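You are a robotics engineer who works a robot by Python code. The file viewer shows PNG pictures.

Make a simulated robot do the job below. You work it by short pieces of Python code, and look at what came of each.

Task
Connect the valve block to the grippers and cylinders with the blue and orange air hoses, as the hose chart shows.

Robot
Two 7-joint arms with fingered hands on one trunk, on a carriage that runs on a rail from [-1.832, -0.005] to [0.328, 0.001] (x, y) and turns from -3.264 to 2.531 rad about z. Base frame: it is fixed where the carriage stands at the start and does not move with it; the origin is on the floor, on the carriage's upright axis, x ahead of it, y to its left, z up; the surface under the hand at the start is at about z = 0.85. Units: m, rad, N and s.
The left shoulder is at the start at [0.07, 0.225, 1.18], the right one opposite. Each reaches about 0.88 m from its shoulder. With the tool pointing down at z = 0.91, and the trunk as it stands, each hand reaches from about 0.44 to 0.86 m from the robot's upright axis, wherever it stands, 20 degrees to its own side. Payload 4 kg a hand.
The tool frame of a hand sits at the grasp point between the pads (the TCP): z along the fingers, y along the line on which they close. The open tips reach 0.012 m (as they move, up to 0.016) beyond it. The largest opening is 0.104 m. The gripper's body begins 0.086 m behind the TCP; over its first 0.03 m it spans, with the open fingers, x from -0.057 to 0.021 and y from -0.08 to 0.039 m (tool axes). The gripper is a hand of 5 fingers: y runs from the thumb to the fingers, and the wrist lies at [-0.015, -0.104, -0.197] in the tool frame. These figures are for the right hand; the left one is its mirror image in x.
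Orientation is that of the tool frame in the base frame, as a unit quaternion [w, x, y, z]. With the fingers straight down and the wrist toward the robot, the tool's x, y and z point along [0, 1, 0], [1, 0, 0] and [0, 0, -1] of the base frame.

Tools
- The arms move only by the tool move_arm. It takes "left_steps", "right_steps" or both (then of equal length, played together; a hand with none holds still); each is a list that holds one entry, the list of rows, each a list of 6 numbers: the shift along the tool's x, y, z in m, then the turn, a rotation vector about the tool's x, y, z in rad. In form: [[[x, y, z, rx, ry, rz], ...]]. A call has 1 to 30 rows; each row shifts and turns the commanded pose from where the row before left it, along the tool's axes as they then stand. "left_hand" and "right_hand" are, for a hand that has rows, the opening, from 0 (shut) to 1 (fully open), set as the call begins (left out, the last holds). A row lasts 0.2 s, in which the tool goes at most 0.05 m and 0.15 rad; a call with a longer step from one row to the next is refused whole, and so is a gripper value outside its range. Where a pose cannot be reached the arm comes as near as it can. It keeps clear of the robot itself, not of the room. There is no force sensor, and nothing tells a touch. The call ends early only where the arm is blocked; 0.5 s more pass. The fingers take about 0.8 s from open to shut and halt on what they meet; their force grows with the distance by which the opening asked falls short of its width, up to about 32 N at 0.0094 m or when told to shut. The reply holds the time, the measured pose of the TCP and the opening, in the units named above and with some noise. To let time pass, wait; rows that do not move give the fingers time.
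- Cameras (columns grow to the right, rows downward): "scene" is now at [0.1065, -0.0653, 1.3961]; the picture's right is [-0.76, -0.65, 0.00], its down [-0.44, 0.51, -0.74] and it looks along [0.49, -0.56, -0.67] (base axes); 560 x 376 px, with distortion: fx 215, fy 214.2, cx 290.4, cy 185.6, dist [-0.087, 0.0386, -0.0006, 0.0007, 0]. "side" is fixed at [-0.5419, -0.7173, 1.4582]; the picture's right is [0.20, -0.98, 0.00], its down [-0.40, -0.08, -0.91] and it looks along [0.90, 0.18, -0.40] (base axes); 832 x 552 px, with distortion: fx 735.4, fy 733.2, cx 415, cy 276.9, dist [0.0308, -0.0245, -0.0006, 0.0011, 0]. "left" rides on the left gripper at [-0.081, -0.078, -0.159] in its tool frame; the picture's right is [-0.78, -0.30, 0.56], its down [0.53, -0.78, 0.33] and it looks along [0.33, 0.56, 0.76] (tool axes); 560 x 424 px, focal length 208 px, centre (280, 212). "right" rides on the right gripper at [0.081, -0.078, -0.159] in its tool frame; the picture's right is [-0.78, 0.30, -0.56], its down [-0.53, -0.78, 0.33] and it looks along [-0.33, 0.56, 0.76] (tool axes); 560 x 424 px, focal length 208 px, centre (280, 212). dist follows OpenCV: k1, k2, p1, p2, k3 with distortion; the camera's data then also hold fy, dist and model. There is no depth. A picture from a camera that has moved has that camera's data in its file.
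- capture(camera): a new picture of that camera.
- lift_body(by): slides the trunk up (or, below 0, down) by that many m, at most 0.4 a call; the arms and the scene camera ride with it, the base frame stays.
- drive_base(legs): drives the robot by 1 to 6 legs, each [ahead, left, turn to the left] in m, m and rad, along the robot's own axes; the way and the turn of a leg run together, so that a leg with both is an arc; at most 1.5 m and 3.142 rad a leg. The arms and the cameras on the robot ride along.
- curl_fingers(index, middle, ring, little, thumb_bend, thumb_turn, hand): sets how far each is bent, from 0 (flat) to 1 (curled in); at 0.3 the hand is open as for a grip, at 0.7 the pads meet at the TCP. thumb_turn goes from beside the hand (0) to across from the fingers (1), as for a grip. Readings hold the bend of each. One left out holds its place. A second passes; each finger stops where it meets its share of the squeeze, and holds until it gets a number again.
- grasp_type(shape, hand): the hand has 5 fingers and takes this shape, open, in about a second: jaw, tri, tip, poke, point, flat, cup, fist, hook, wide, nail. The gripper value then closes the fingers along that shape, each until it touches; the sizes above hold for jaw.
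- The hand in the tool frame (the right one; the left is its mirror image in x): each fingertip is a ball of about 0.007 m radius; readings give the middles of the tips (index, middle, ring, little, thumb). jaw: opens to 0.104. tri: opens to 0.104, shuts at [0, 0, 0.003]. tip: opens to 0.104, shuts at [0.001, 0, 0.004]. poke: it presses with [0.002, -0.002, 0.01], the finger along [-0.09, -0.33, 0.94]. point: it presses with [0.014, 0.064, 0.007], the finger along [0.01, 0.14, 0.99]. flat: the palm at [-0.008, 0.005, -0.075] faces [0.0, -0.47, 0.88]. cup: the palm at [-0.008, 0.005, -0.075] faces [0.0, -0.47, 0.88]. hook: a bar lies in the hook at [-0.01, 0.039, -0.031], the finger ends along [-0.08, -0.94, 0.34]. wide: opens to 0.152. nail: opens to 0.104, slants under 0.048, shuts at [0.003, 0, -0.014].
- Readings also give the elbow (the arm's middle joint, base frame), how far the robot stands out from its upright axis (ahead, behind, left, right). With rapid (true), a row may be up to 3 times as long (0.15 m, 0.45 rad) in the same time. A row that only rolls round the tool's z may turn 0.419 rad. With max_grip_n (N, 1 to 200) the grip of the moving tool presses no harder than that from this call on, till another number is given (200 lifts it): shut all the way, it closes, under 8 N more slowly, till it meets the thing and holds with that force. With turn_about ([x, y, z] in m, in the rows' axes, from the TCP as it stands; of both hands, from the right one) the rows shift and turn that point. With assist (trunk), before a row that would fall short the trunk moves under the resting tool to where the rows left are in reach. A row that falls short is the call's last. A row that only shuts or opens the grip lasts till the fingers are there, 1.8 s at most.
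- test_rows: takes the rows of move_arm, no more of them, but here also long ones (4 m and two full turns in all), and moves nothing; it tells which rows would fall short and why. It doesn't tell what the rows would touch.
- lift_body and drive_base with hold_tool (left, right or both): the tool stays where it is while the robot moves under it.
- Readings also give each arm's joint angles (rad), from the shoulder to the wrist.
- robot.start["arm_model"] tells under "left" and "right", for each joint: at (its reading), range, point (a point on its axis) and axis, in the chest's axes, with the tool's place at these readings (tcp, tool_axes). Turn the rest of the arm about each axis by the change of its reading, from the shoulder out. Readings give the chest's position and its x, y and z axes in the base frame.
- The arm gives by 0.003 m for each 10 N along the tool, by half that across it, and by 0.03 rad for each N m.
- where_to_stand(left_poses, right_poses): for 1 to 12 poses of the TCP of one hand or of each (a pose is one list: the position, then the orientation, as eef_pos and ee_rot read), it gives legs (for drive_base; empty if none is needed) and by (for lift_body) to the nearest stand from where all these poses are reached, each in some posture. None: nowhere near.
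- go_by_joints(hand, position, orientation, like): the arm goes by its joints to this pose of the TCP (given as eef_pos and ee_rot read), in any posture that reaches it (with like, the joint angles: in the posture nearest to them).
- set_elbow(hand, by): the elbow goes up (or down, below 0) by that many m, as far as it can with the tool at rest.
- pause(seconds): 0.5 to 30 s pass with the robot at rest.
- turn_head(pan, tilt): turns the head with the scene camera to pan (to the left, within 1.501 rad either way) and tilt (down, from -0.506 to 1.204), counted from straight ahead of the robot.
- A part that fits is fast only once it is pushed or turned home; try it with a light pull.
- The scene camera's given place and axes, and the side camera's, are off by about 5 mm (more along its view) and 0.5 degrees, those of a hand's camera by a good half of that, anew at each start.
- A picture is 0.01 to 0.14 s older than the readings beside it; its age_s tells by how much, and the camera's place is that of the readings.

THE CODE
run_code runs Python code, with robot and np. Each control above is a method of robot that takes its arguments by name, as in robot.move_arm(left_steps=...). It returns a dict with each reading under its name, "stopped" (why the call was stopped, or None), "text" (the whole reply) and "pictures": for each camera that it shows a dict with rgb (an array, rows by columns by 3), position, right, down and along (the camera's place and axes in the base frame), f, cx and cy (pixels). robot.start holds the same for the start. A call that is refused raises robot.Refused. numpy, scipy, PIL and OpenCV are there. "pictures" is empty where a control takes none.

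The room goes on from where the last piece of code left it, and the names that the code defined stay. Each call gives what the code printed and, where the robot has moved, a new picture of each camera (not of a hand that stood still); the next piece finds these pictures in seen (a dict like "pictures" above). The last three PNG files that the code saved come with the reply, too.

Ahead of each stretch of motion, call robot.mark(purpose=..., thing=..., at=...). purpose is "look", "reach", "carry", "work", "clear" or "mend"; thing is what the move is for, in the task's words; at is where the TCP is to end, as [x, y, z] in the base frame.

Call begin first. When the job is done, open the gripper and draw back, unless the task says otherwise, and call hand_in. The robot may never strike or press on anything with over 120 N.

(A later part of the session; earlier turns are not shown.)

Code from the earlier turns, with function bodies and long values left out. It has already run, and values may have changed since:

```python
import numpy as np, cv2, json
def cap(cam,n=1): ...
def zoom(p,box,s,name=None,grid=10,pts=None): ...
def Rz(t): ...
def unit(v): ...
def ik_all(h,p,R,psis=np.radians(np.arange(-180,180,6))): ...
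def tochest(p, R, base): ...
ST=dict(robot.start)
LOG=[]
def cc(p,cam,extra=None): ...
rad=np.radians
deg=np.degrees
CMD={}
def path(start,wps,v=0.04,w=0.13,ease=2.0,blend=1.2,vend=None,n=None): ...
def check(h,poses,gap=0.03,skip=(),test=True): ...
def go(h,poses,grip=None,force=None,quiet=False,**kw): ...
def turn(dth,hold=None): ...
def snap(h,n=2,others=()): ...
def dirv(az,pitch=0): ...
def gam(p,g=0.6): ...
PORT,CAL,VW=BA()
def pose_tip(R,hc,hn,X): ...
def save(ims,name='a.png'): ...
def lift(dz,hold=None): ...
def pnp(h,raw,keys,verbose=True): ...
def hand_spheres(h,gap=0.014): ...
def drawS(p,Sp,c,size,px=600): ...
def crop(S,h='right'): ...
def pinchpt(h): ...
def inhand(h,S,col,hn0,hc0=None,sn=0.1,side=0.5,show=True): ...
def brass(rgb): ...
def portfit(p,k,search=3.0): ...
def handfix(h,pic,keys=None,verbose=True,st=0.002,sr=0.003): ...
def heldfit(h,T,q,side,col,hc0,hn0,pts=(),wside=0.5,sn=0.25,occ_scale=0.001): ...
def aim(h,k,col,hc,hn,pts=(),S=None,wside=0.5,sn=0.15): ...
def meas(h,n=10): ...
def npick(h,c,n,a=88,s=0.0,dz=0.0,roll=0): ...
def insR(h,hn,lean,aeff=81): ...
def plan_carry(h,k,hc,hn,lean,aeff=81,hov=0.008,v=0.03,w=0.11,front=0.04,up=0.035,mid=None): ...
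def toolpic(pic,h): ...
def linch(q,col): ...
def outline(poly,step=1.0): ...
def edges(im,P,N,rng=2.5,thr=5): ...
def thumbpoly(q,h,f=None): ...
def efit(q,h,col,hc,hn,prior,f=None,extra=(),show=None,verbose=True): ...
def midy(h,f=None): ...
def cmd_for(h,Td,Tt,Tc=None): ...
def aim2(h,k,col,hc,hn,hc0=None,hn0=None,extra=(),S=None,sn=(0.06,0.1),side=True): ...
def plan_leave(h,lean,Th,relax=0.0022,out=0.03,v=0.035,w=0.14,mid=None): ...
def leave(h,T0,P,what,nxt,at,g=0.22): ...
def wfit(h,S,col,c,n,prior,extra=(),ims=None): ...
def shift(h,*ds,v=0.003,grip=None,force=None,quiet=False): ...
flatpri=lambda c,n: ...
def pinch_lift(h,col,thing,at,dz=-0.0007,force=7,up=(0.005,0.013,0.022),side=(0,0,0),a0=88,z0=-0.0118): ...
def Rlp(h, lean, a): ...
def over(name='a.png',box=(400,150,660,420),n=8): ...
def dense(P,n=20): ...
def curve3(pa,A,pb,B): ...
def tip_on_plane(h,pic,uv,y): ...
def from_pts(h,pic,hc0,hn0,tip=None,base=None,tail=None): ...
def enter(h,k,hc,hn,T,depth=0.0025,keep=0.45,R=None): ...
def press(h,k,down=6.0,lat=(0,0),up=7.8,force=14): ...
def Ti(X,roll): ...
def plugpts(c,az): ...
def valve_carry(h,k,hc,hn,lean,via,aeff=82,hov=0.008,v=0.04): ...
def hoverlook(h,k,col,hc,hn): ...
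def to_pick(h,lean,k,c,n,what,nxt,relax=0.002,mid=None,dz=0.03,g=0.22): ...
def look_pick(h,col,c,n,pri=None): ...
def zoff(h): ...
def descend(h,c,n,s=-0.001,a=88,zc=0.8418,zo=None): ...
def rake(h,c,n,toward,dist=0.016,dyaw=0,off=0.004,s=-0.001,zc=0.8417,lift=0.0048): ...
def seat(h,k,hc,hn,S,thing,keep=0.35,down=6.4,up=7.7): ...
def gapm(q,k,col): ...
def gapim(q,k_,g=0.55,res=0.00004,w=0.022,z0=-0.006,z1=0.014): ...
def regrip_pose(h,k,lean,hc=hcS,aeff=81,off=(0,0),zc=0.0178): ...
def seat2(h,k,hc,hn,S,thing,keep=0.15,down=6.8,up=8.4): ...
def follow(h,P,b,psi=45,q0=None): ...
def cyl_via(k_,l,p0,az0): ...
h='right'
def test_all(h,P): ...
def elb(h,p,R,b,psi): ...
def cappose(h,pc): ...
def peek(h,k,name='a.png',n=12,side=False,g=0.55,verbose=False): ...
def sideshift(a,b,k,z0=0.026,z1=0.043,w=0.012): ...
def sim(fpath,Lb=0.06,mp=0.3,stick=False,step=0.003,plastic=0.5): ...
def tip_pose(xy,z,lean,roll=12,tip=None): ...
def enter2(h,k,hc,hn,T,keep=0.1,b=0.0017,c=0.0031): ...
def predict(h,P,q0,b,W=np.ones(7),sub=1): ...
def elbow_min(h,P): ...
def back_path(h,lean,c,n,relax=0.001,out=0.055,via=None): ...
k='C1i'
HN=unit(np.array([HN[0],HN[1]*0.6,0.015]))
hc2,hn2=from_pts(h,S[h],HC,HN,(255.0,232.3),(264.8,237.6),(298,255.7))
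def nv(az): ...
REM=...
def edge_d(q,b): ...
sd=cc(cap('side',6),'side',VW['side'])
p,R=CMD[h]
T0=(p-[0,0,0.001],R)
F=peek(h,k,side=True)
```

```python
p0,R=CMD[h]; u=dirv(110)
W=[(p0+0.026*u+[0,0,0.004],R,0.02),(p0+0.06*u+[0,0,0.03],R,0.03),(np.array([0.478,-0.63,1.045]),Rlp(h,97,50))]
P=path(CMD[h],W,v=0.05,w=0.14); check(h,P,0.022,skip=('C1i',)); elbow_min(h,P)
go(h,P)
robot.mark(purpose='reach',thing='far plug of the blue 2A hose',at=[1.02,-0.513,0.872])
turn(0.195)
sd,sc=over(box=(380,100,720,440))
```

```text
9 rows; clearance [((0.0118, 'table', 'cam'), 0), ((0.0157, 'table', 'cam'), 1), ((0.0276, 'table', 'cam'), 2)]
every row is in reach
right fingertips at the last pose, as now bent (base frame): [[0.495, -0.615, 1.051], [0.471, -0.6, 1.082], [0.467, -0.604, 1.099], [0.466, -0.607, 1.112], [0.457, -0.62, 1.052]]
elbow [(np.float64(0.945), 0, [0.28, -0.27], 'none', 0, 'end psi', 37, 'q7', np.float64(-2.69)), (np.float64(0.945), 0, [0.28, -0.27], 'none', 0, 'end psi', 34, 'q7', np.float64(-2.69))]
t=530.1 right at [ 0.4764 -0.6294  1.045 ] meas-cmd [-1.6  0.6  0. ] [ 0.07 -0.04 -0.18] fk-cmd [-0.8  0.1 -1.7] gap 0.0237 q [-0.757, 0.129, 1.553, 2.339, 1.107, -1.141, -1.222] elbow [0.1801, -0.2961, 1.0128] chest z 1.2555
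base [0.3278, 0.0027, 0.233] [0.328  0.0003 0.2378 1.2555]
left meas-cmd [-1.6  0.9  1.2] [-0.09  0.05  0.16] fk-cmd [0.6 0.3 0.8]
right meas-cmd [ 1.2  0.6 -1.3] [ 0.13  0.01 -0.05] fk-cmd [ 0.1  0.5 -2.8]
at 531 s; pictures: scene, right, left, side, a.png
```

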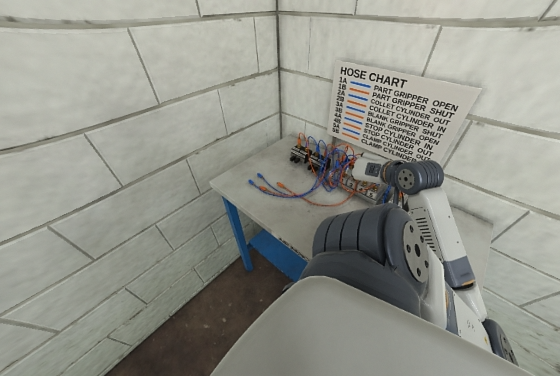

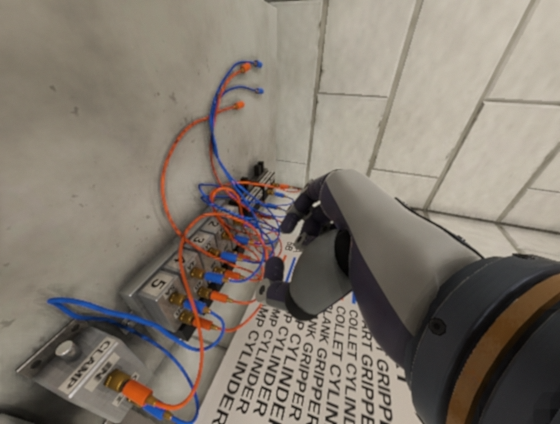

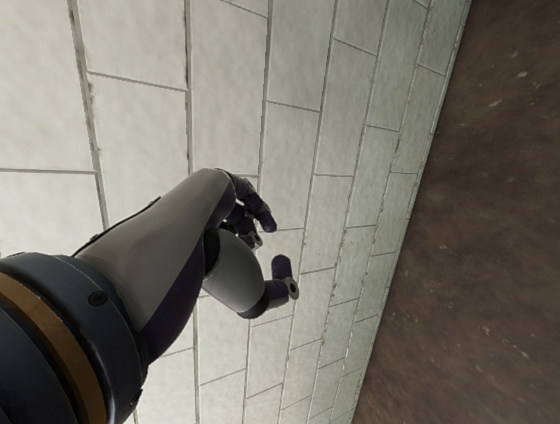

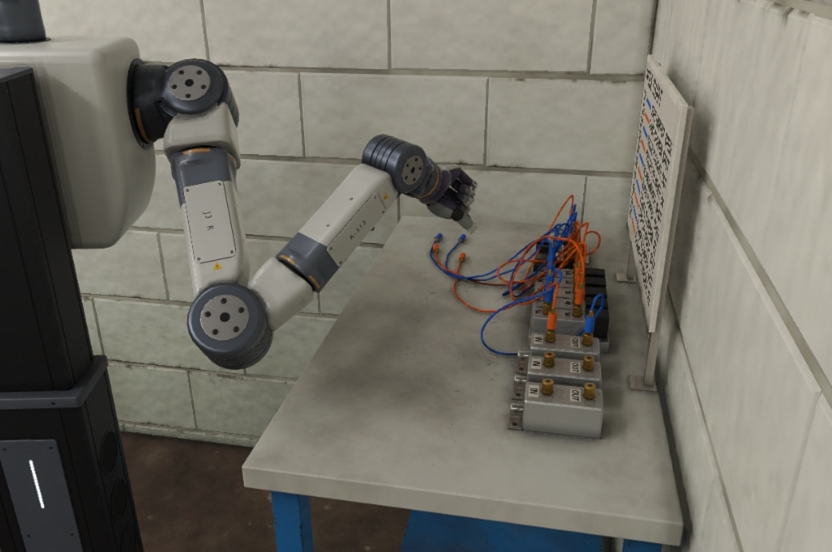

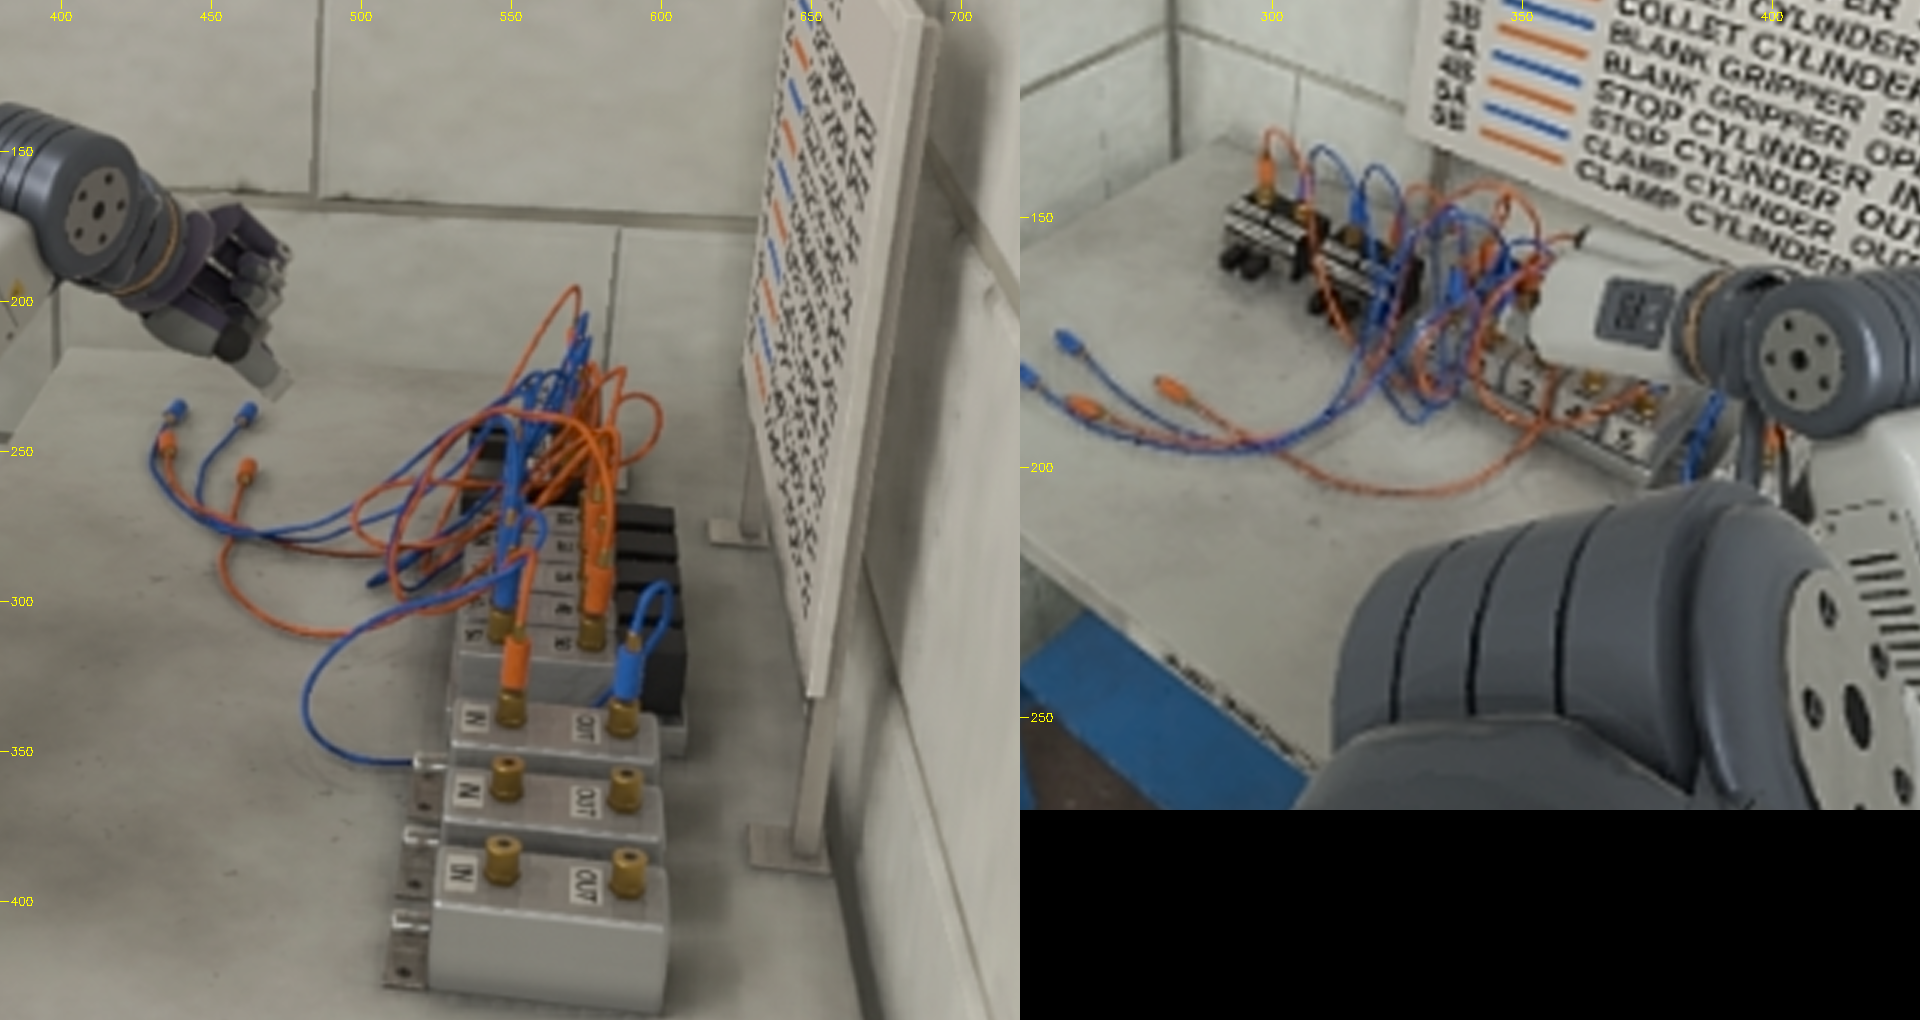

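```python
S=snap(h,16); sd=cc(cap('side',24),'side',VW['side']); sc=cc(cap('scene',24),'scene')
save([zoom(gam(S[h],.8),(150,45,310,270),5,grid=20),zoom(gam(sd,.8),(420,215,560,325),8,grid=20)],'a.png')
save([zoom(gam(sc,.8),(245,135,385,215),12,grid=20)],'b.png')
```

```text
at 531 s; pictures: a.png, b.png
```

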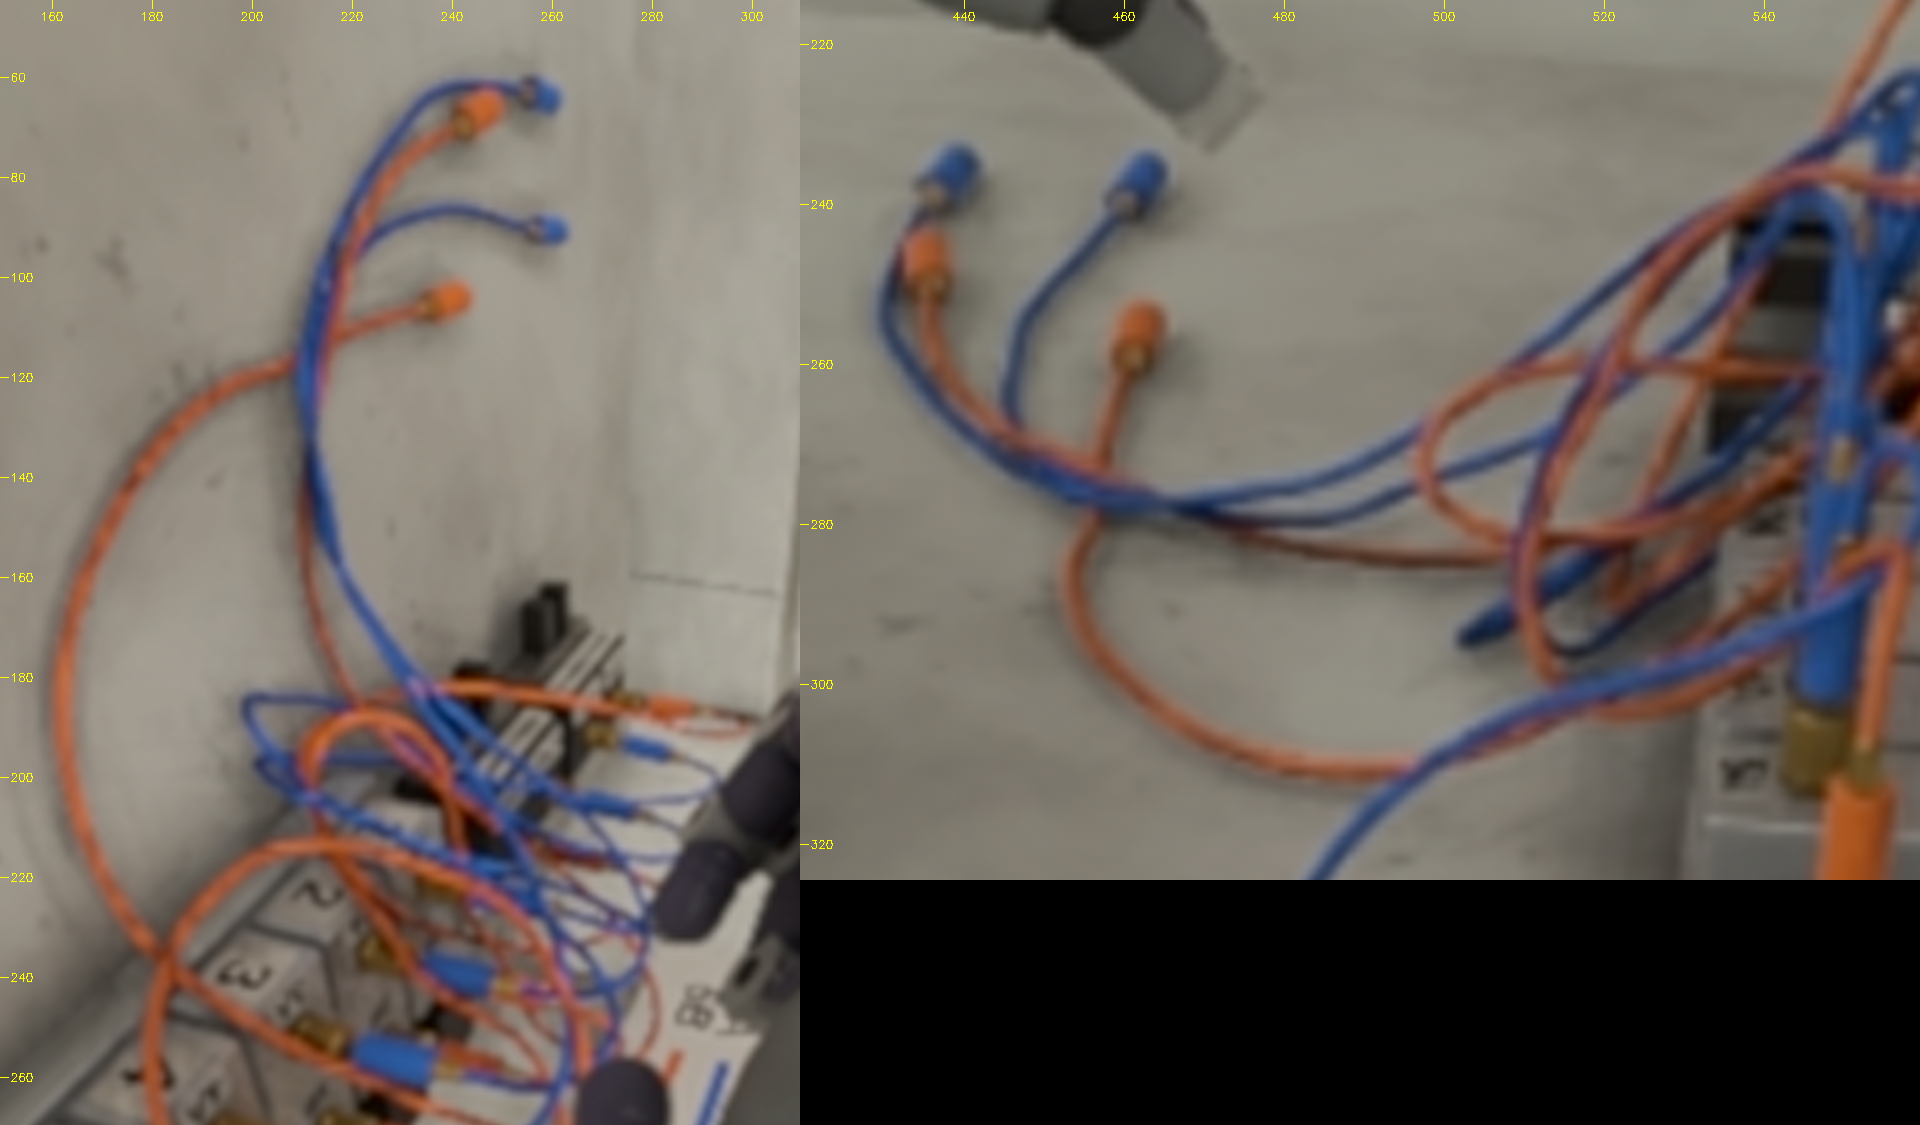

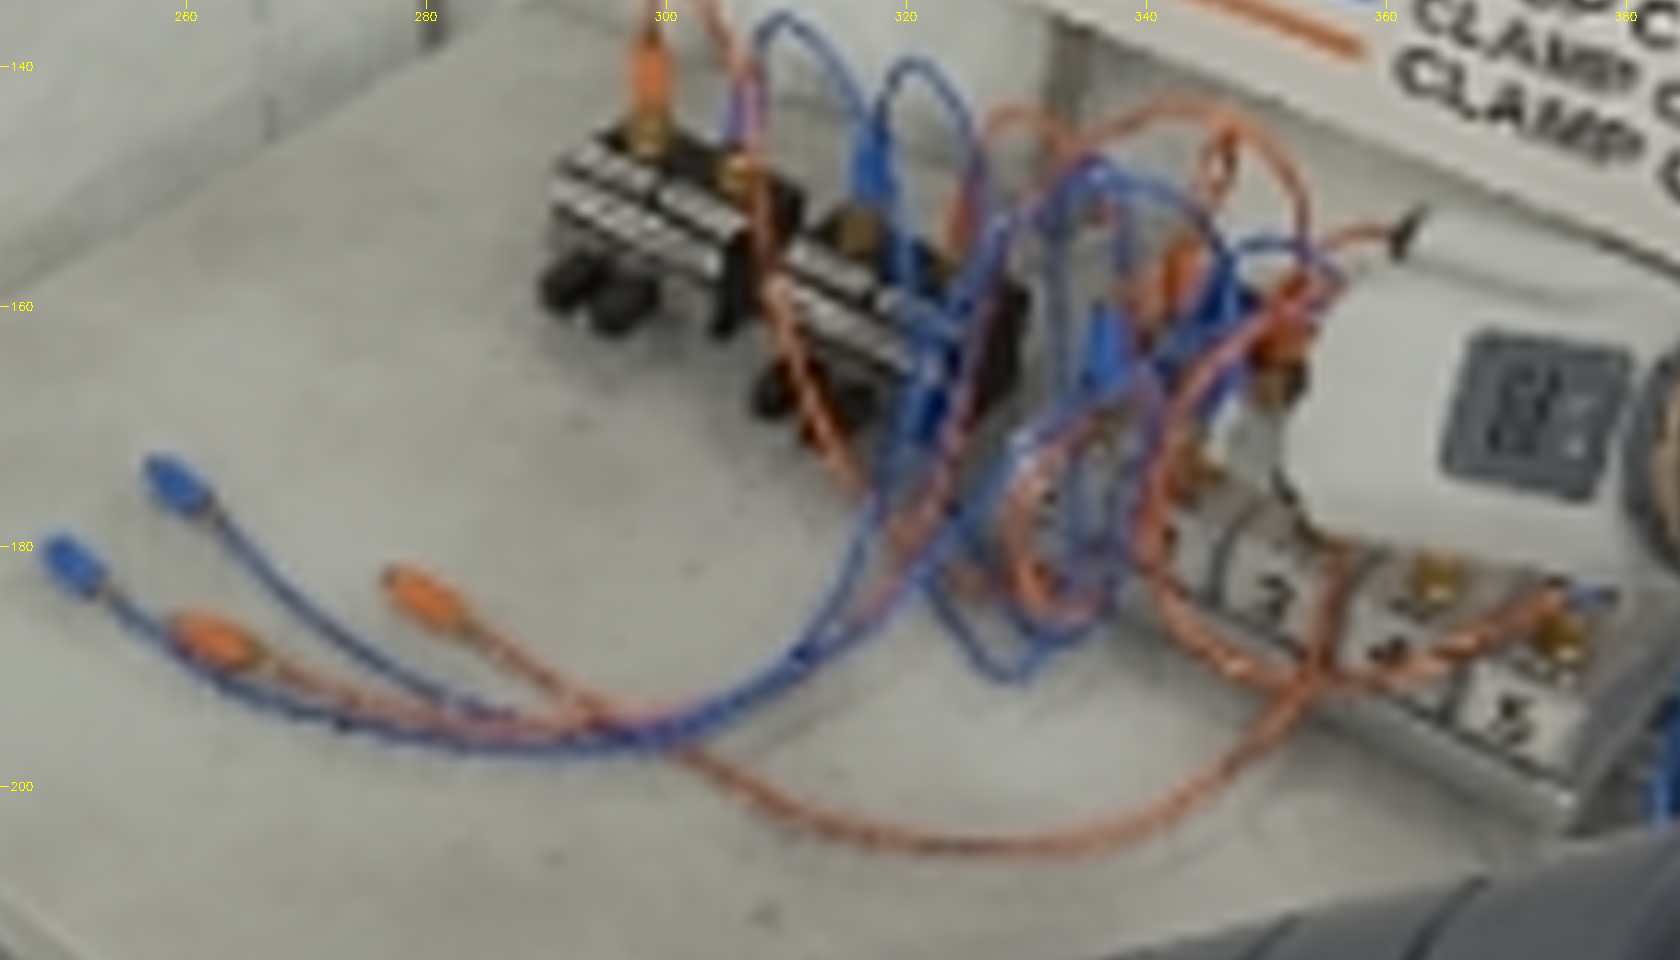

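```python
c,n=np.array([1.02,-0.5135,0.8545]),nv(-12)
Th=npick(h,c,n,88,dz=0.03)
W=[(np.array([0.70,-0.565,1.04]),Rlp(h,88,27)),(np.array([0.85,-0.53,1.005]),Rlp(h,38,7)),(Th[0]+[-0.012,0,0.035],Th[1]),(Th[0],Th[1],0.02)]
P=path(CMD[h],W,v=0.048,w=0.14); check(h,P,0.022); elbow_min(h,P)
go(h,P); print('zoff',zoff(h))
c1,n1,S=look_pick(h,'b',c,n)
S2=snap(h,12); save([zoom(gam(S2[h],.8),(0,0,560,424),3,grid=50)],'b.png')
```

```text
21 rows; clearance [((0.0292, 'table', 'thumb'), 20), ((0.0339, 'table', 'thumb'), 19), ((0.0474, 'table', 'thumb'), 18)]
every row is in reach
right fingertips at the last pose, as now bent (base frame): [[1.017, -0.531, 0.883], [1.009, -0.507, 0.917], [0.994, -0.5, 0.924], [0.983, -0.497, 0.93], [1.024, -0.494, 0.884]]
elbow [(np.float64(1.006), 2, [0.3, -0.38], 'none', 0, 'end psi', 15, 'q7', np.float64(-1.15)), (np.float64(1.011), 1, [0.26, -0.35], 'none', 0, 'end psi', 31, 'q7', np.float64(-1.15))]
t=535.8 right at [ 1.0186 -0.5122  0.8692] meas-cmd [ 0.9564  1.3103 -1.0109] [0.   0.27 0.41] fk-cmd [ 1.5  1.1 -1.7] gap 0.0237 q [0.827, 0.536, 0.148, 0.679, -0.408, -1.543, 1.522] elbow [0.7123, -0.3192, 1.0727] chest z 1.2555
zoff -0.001351396637692126
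plug [ 1.0144 -0.5146  0.8543] az -7.8 pitch 0.0
plug [ 1.0142 -0.5146  0.8542] az -7.8 pitch 0.1
at 536 s; pictures: scene, right, side, a.png, b.png
```

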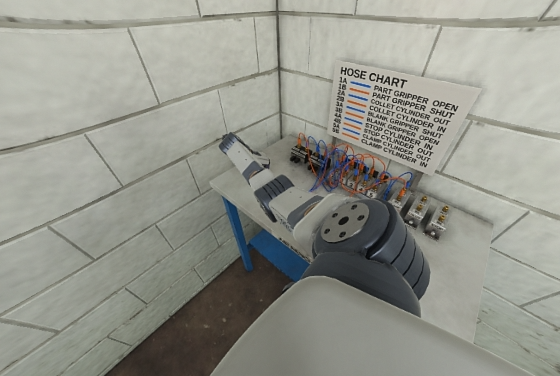

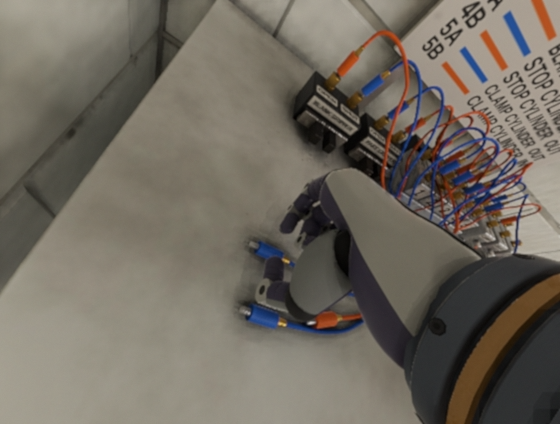

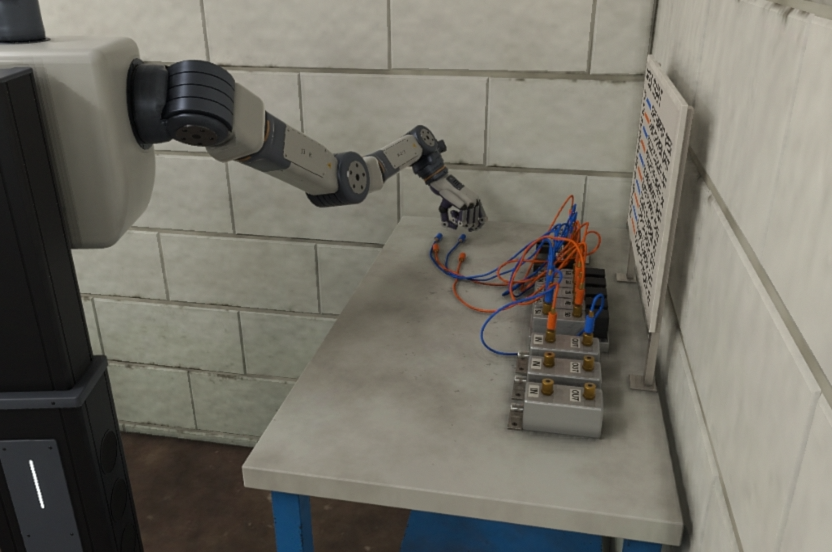

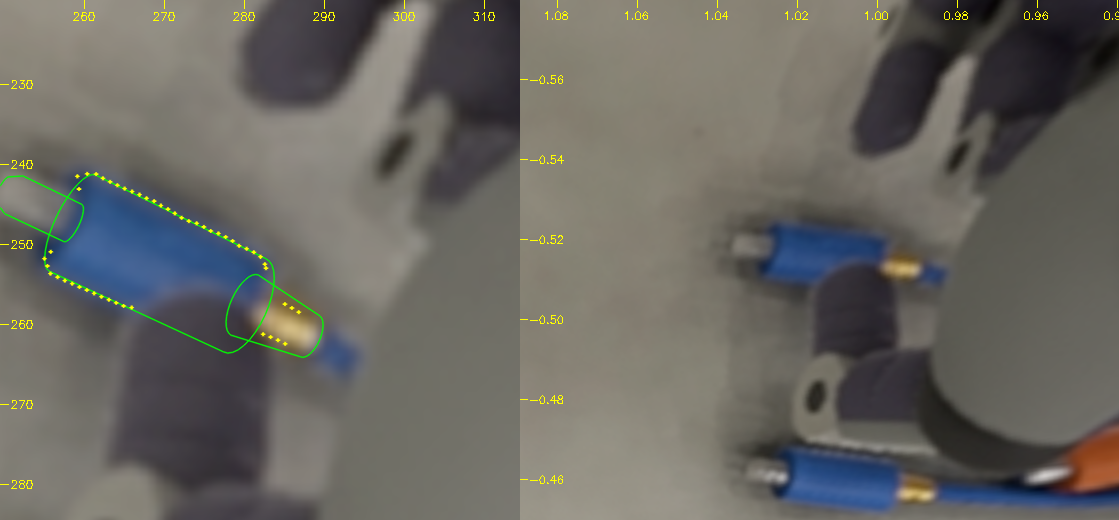

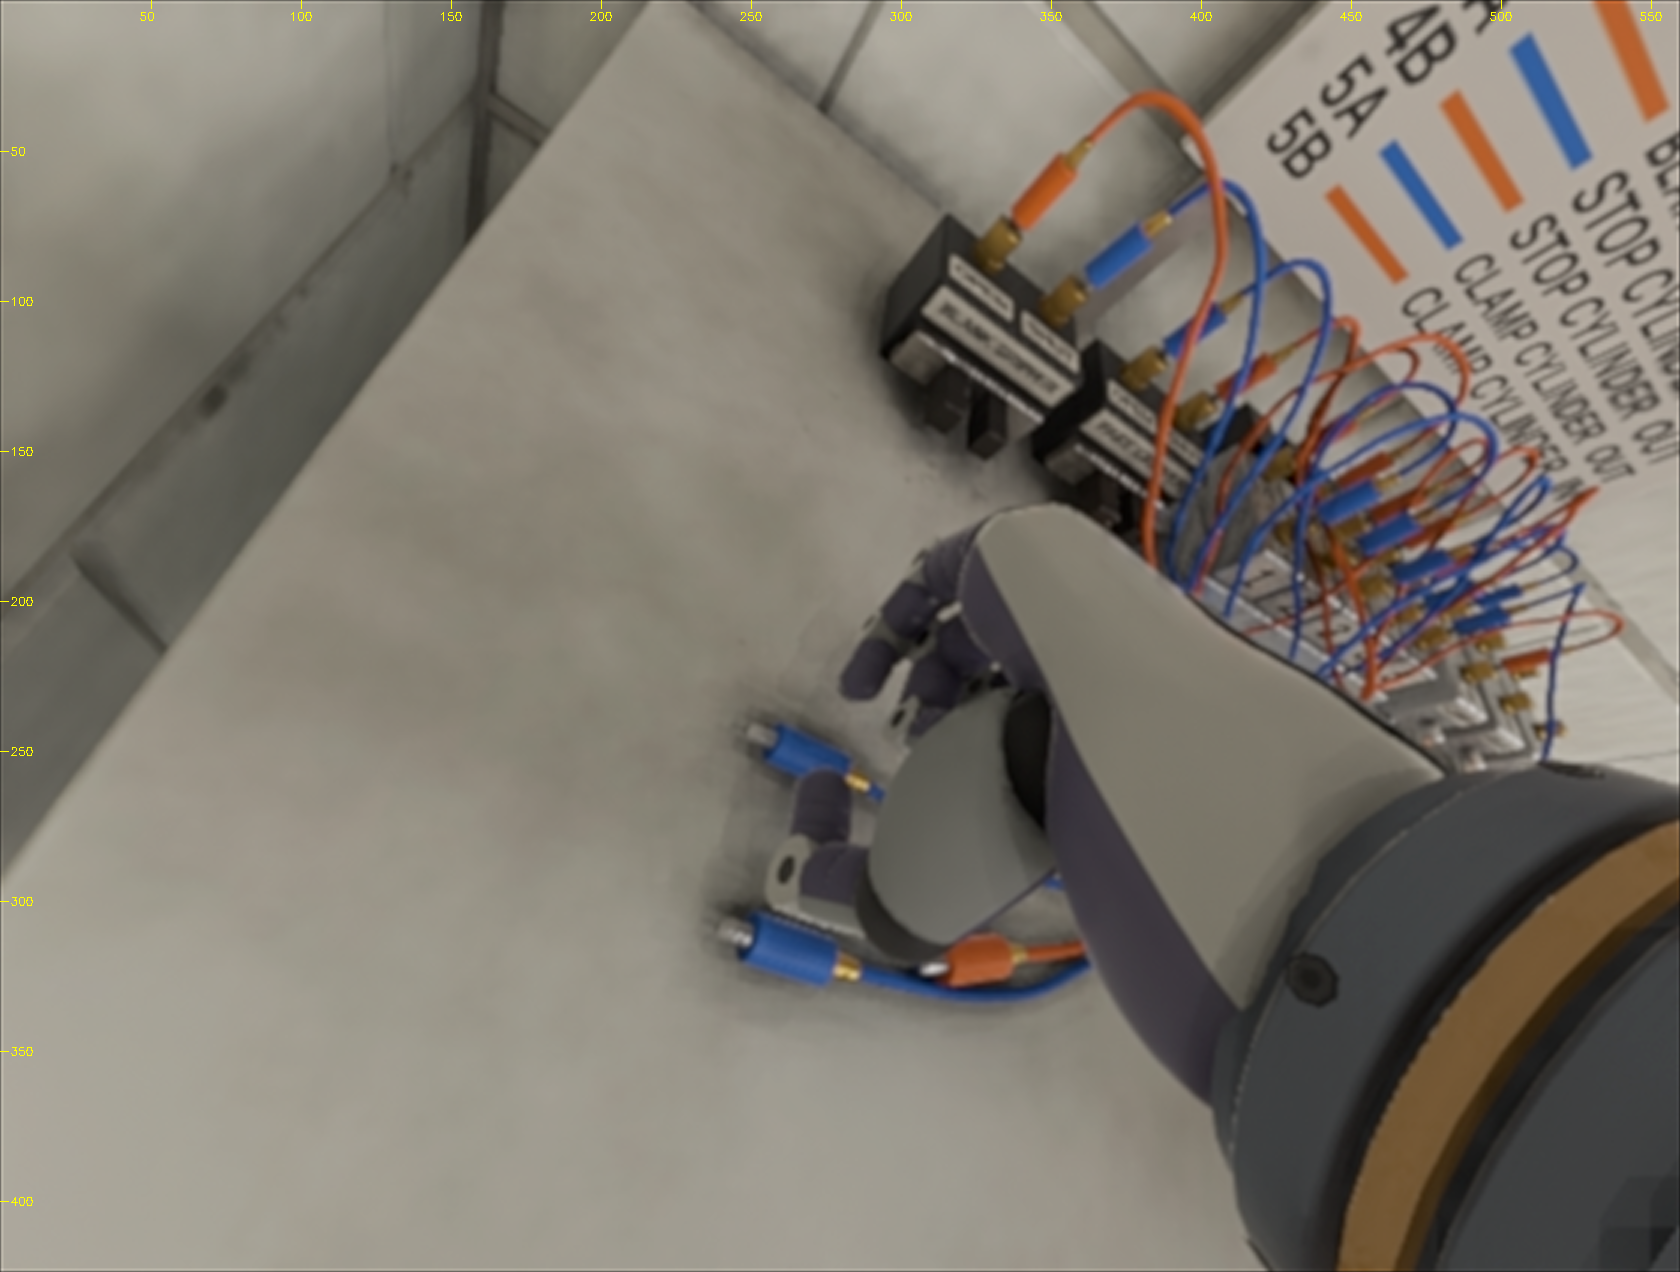

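```python
k='C2o'
descend(h,c1,n1,zc=0.8414)
hc0,hn0,HC,HN=pinch_lift(h,'b','blue hose plug (2A to COLLET CYLINDER OUT)',(0.418,-0.795,0.951),dz=0,z0=-0.0118)
```

```text
t=537.1 right at [ 1.0131 -0.5127  0.8429] meas-cmd [2.2001 1.9962 0.554 ] [ 0.02  0.05 -0.02] fk-cmd [1.7 3.2 1.3] gap 0.0237 q [0.749, 0.531, 0.164, 0.721, -0.38, -1.48, 1.491] elbow [0.6956, -0.3196, 1.0568] chest z 1.2567
t=538.5 right at [ 1.013  -0.5127  0.8424] meas-cmd [2.1001 1.9962 0.054 ] [ 0.02  0.05 -0.02] fk-cmd [1.  3.  0.2] gap 0.0098 q [0.747, 0.531, 0.164, 0.721, -0.38, -1.48, 1.491] elbow [0.6977, -0.3224, 1.0542] chest z 1.2566
 tips idx [  3.7  10.1 -14.8] mid [ -8.7  -3.  -50.7] thumb [  3.1 -14.1 -15.1] bend [0.75, 0.95, 0.98, 0.99, 0.5, 1.0]
 in hand mm [  6.2  -1.1 -12.1] n [0.999 0.012 0.034] a 88.0 tip [ 28.7  -0.8 -11.3] fat [ 0.19 -0.43] pts 48 2 rms 0.18
t=539.6 right at [ 1.0113 -0.512   0.8629] meas-cmd [ 0.4001  2.6962 -1.446 ] [ 0.02  0.05 -0.02] fk-cmd [-0.5  1.8 -1.7] gap 0.0086 q [0.74, 0.539, 0.171, 0.792, -0.375, -1.539, 1.457] elbow [0.6941, -0.324, 1.0553] chest z 1.2561
 tips idx [  4.2  10.  -13.9] mid [ -8.2  -2.  -59.4] thumb [  3.2 -13.8 -14.7] bend [0.75, 1.0, 1.0, 1.0, 0.5, 1.0]
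 in hand mm [  6.4  -1.  -11.6] n [ 1.    -0.011  0.019] a 88.9 tip [ 28.9  -1.3 -11.2] fat [-0.04 -0.59] pts 49 3 rms 0.17
at 540 s; pictures: scene, right, side, a.png
```

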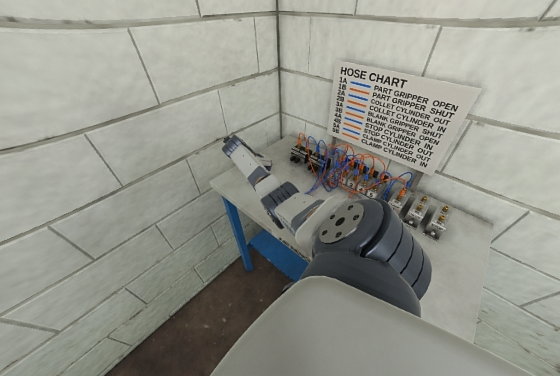

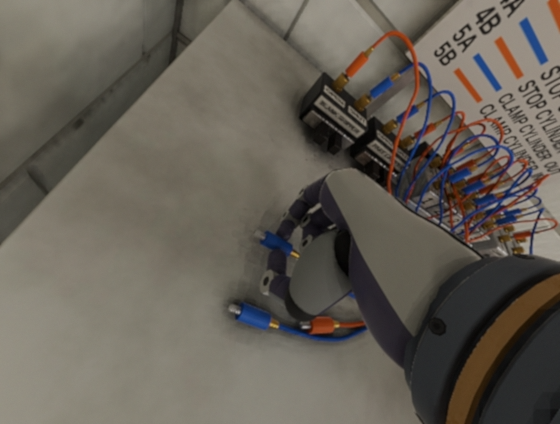

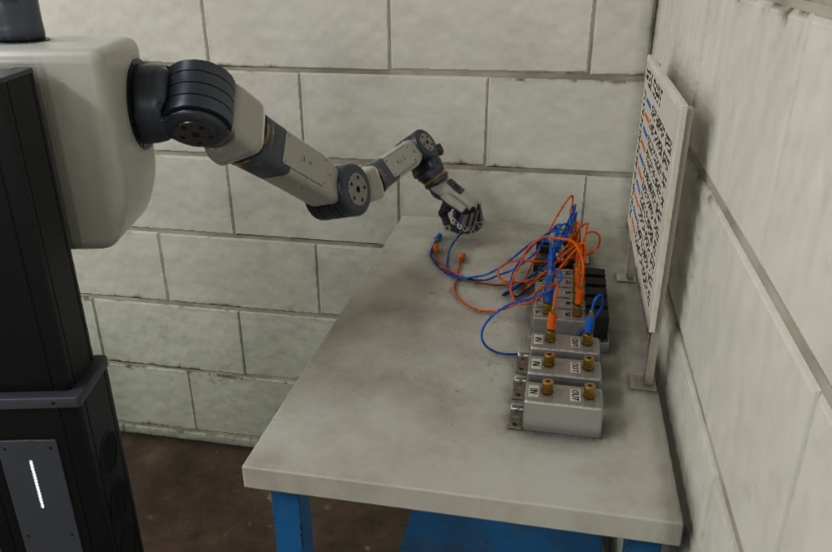

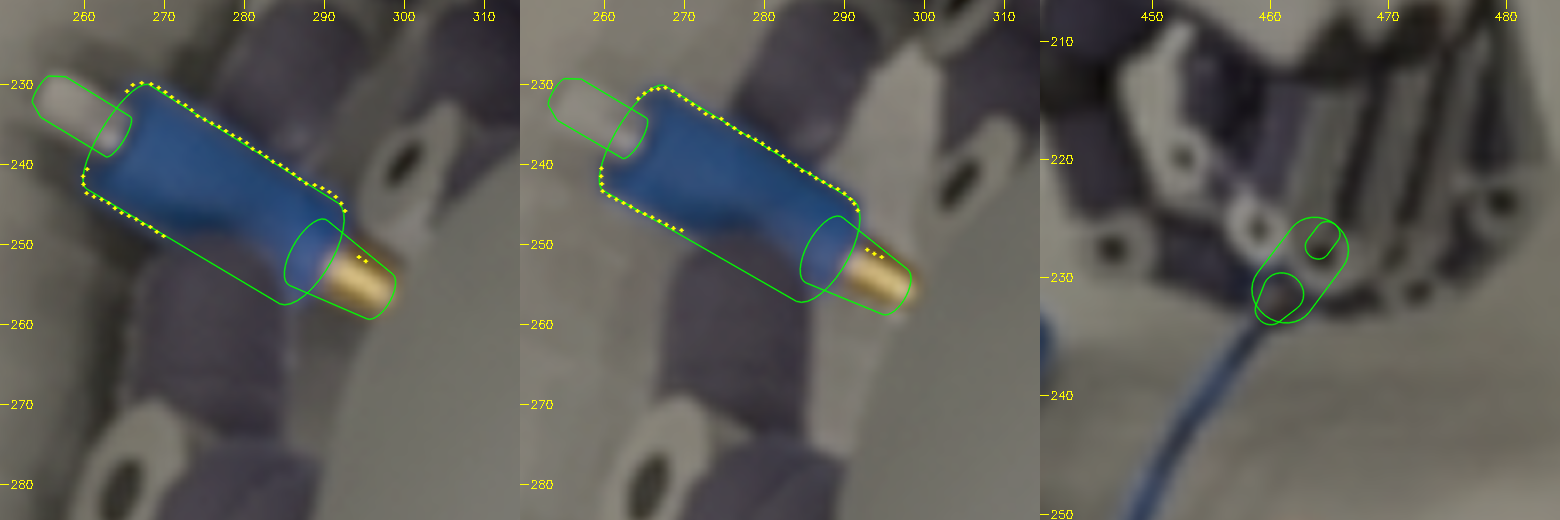

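```python
HN=unit(HN*np.array([1,0.6,1]))
p=CMD[h][0]
def carry_via(p,az,k,lean):
    return [(np.array([p[0]-0.035,p[1]+0.005,0.935]),Rlp(h,az+14,4)),(np.array([0.86,-0.51,0.995]),Rlp(h,48,7)),(np.array([0.74,-0.53,1.02]),Rlp(h,80,12)),(np.array([0.59,-0.595,1.04]),Rlp(h,100,30)),(np.array([PORT[k][0]+0.025,-0.675,1.05]),Rlp(h,lean,60))]
for lean in (95,103,110):
    print('lean',lean); P=valve_carry(h,k,HC,HN,lean,carry_via(p,-8,k,lean),aeff=81,v=0.045); elbow_min(h,P)
```

```text
lean 95
seat [(0.0124, 'table', 'cam'), (0.0153, 'C2i', 'index'), (0.0251, 'C1i', 'index'), (0.0258, 'C1o', 'index')]
34 rows; clearance [((0.0264, 'table', 'cam'), 33), ((0.0266, 'C1i', 'index'), 30), ((0.0268, 'C1i', 'index'), 31)]
every row is in reach
right fingertips at the last pose, as now bent (base frame): [[0.426, -0.779, 0.95], [0.411, -0.738, 0.969], [0.407, -0.735, 0.986], [0.406, -0.732, 0.999], [0.403, -0.781, 0.951]]
elbow [(np.float64(0.944), 29, [0.34, -0.28], 'none', 0, 'end psi', 17, 'q7', np.float64(-2.67)), (np.float64(0.937), 28, [0.36, -0.28], 'none', 0, 'end psi', 12, 'q7', np.float64(-2.68))]
lean 103
seat [(0.0124, 'table', 'cam'), (0.0125, 'C2i', 'index'), (0.0222, 'C3i', 'thumb'), (0.026, 'C1i', 'index')]
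34 rows; clearance [((0.0257, 'C2i', 'index'), 33), ((0.0274, 'C2i', 'index'), 32), ((0.029, 'C1i', 'index'), 31)]
every row is in reach
right fingertips at the last pose, as now bent (base frame): [[0.426, -0.778, 0.95], [0.405, -0.739, 0.969], [0.401, -0.736, 0.986], [0.4, -0.734, 0.999], [0.404, -0.782, 0.951]]
elbow [(np.float64(0.95), 29, [0.33, -0.3], 'none', 0, 'end psi', 15, 'q7', np.float64(-2.76)), (np.float64(0.944), 27, [0.35, -0.3], 'none', 0, 'end psi', 10, 'q7', np.float64(-2.76))]
lean 110
seat [(0.0112, 'C2i', 'index'), (0.0124, 'table', 'cam'), (0.0197, 'C3i', 'thumb'), (0.0252, 'C3o', 'thumb')]
34 rows; clearance [((0.025, 'C2i', 'index'), 33), ((0.0267, 'C2i', 'index'), 32), ((0.0305, 'table', 'thumb'), 0)]
every row is in reach
right fingertips at the last pose, as now bent (base frame): [[0.427, -0.776, 0.95], [0.401, -0.741, 0.969], [0.397, -0.739, 0.986], [0.395, -0.736, 0.999], [0.405, -0.783, 0.951]]
elbow [(np.float64(0.959), 28, [0.32, -0.31], 'none', 0, 'end psi', 14, 'q7', np.float64(-2.83)), (np.float64(0.952), 27, [0.34, -0.31], 'none', 0, 'end psi', 10, 'q7', np.float64(-2.83))]
at 540 s; pictures: scene, side
```

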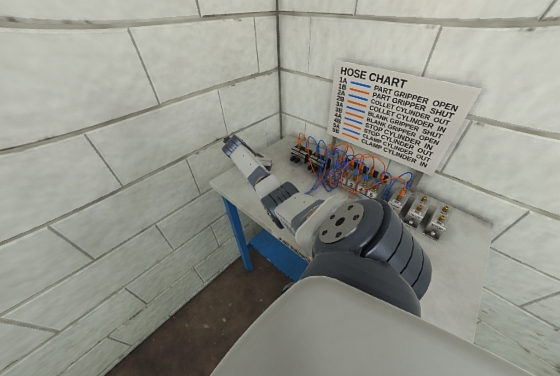

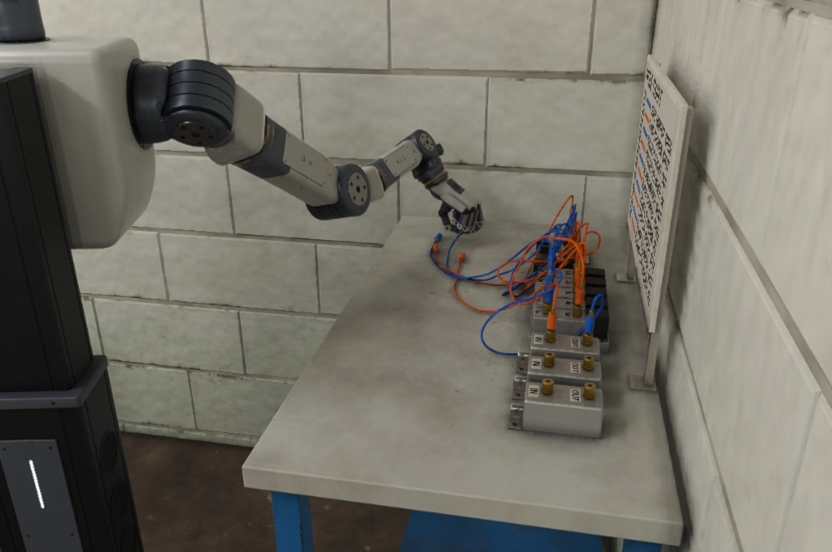

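```python
for l in LOG:
    if 'right_elbow' in l and l['t']>425 and (l.get('stopped') or l['right_elbow'][2]<0.95): print(l['t'],l['right_elbow'],l['right_eef_pos'],l.get('stopped'),l['chest position'][2])
```

```text
440.7 [0.22, -0.3298, 0.9231] [0.4855, -0.7803, 0.968] stopped in row 27 (right hand): the arm was blocked; the commanded pose is now the measured one 1.1848
479.8 [0.3289, -0.3335, 0.9439] [0.6321, -0.4654, 0.8706] None 1.256
510.0 [0.5191, -0.3067, 0.944] [0.8851, -0.3982, 0.8705] None 1.2555
522.7 [0.2726, -0.2819, 0.9493] [0.4938, -0.7394, 0.9505] None 1.2548
523.9 [0.2778, -0.2781, 0.9444] [0.4961, -0.7372, 0.9406] None 1.2548
525.2 [0.2783, -0.2783, 0.9439] [0.4964, -0.7342, 0.9371] None 1.2561
526.1 [0.2754, -0.2752, 0.9427] [0.4953, -0.7365, 0.9385] None 1.2553
526.4 [0.2754, -0.2752, 0.9427] [0.4951, -0.7365, 0.9386] None 1.2554
527.6 [0.2779, -0.2735, 0.943] [0.4932, -0.737, 0.939] None 1.2555
at 540 s; pictures: none, as the robot has not moved
```

```python
lean=103; P=valve_carry(h,k,HC,HN,lean,carry_via(p,-8,k,lean),aeff=81,v=0.045)
i1=next(i for i,T in enumerate(P) if T[0][0]<0.84); print(i1,P[i1][0])
go(h,P[:i1+1],grip=0,force=8)
sd,sc=over(box=(380,100,720,440))
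```

```text
seat [(0.0124, 'table', 'cam'), (0.0125, 'C2i', 'index'), (0.0222, 'C3i', 'thumb'), (0.026, 'C1i', 'index')]
34 rows; clearance [((0.0257, 'C2i', 'index'), 33), ((0.0274, 'C2i', 'index'), 32), ((0.029, 'C1i', 'index'), 31)]
every row is in reach
right fingertips at the last pose, as now bent (base frame): [[0.426, -0.778, 0.95], [0.405, -0.739, 0.969], [0.401, -0.736, 0.986], [0.4, -0.734, 0.999], [0.404, -0.782, 0.951]]
11 [ 0.8208 -0.5165  1.0032]
t=542.5 right at [ 0.8207 -0.515   1.0021] meas-cmd [-0.1195  1.5301 -1.0626] [0.13 0.05 0.3 ] fk-cmd [-0.3  1.2 -1.1] gap 0.0079 q [-0.136, 0.7, 0.763, 2.018, 0.382, -1.714, 0.295] elbow [0.4832, -0.4266, 1.0038] chest z 1.2565
at 543 s; pictures: scene, right, side, a.png
```

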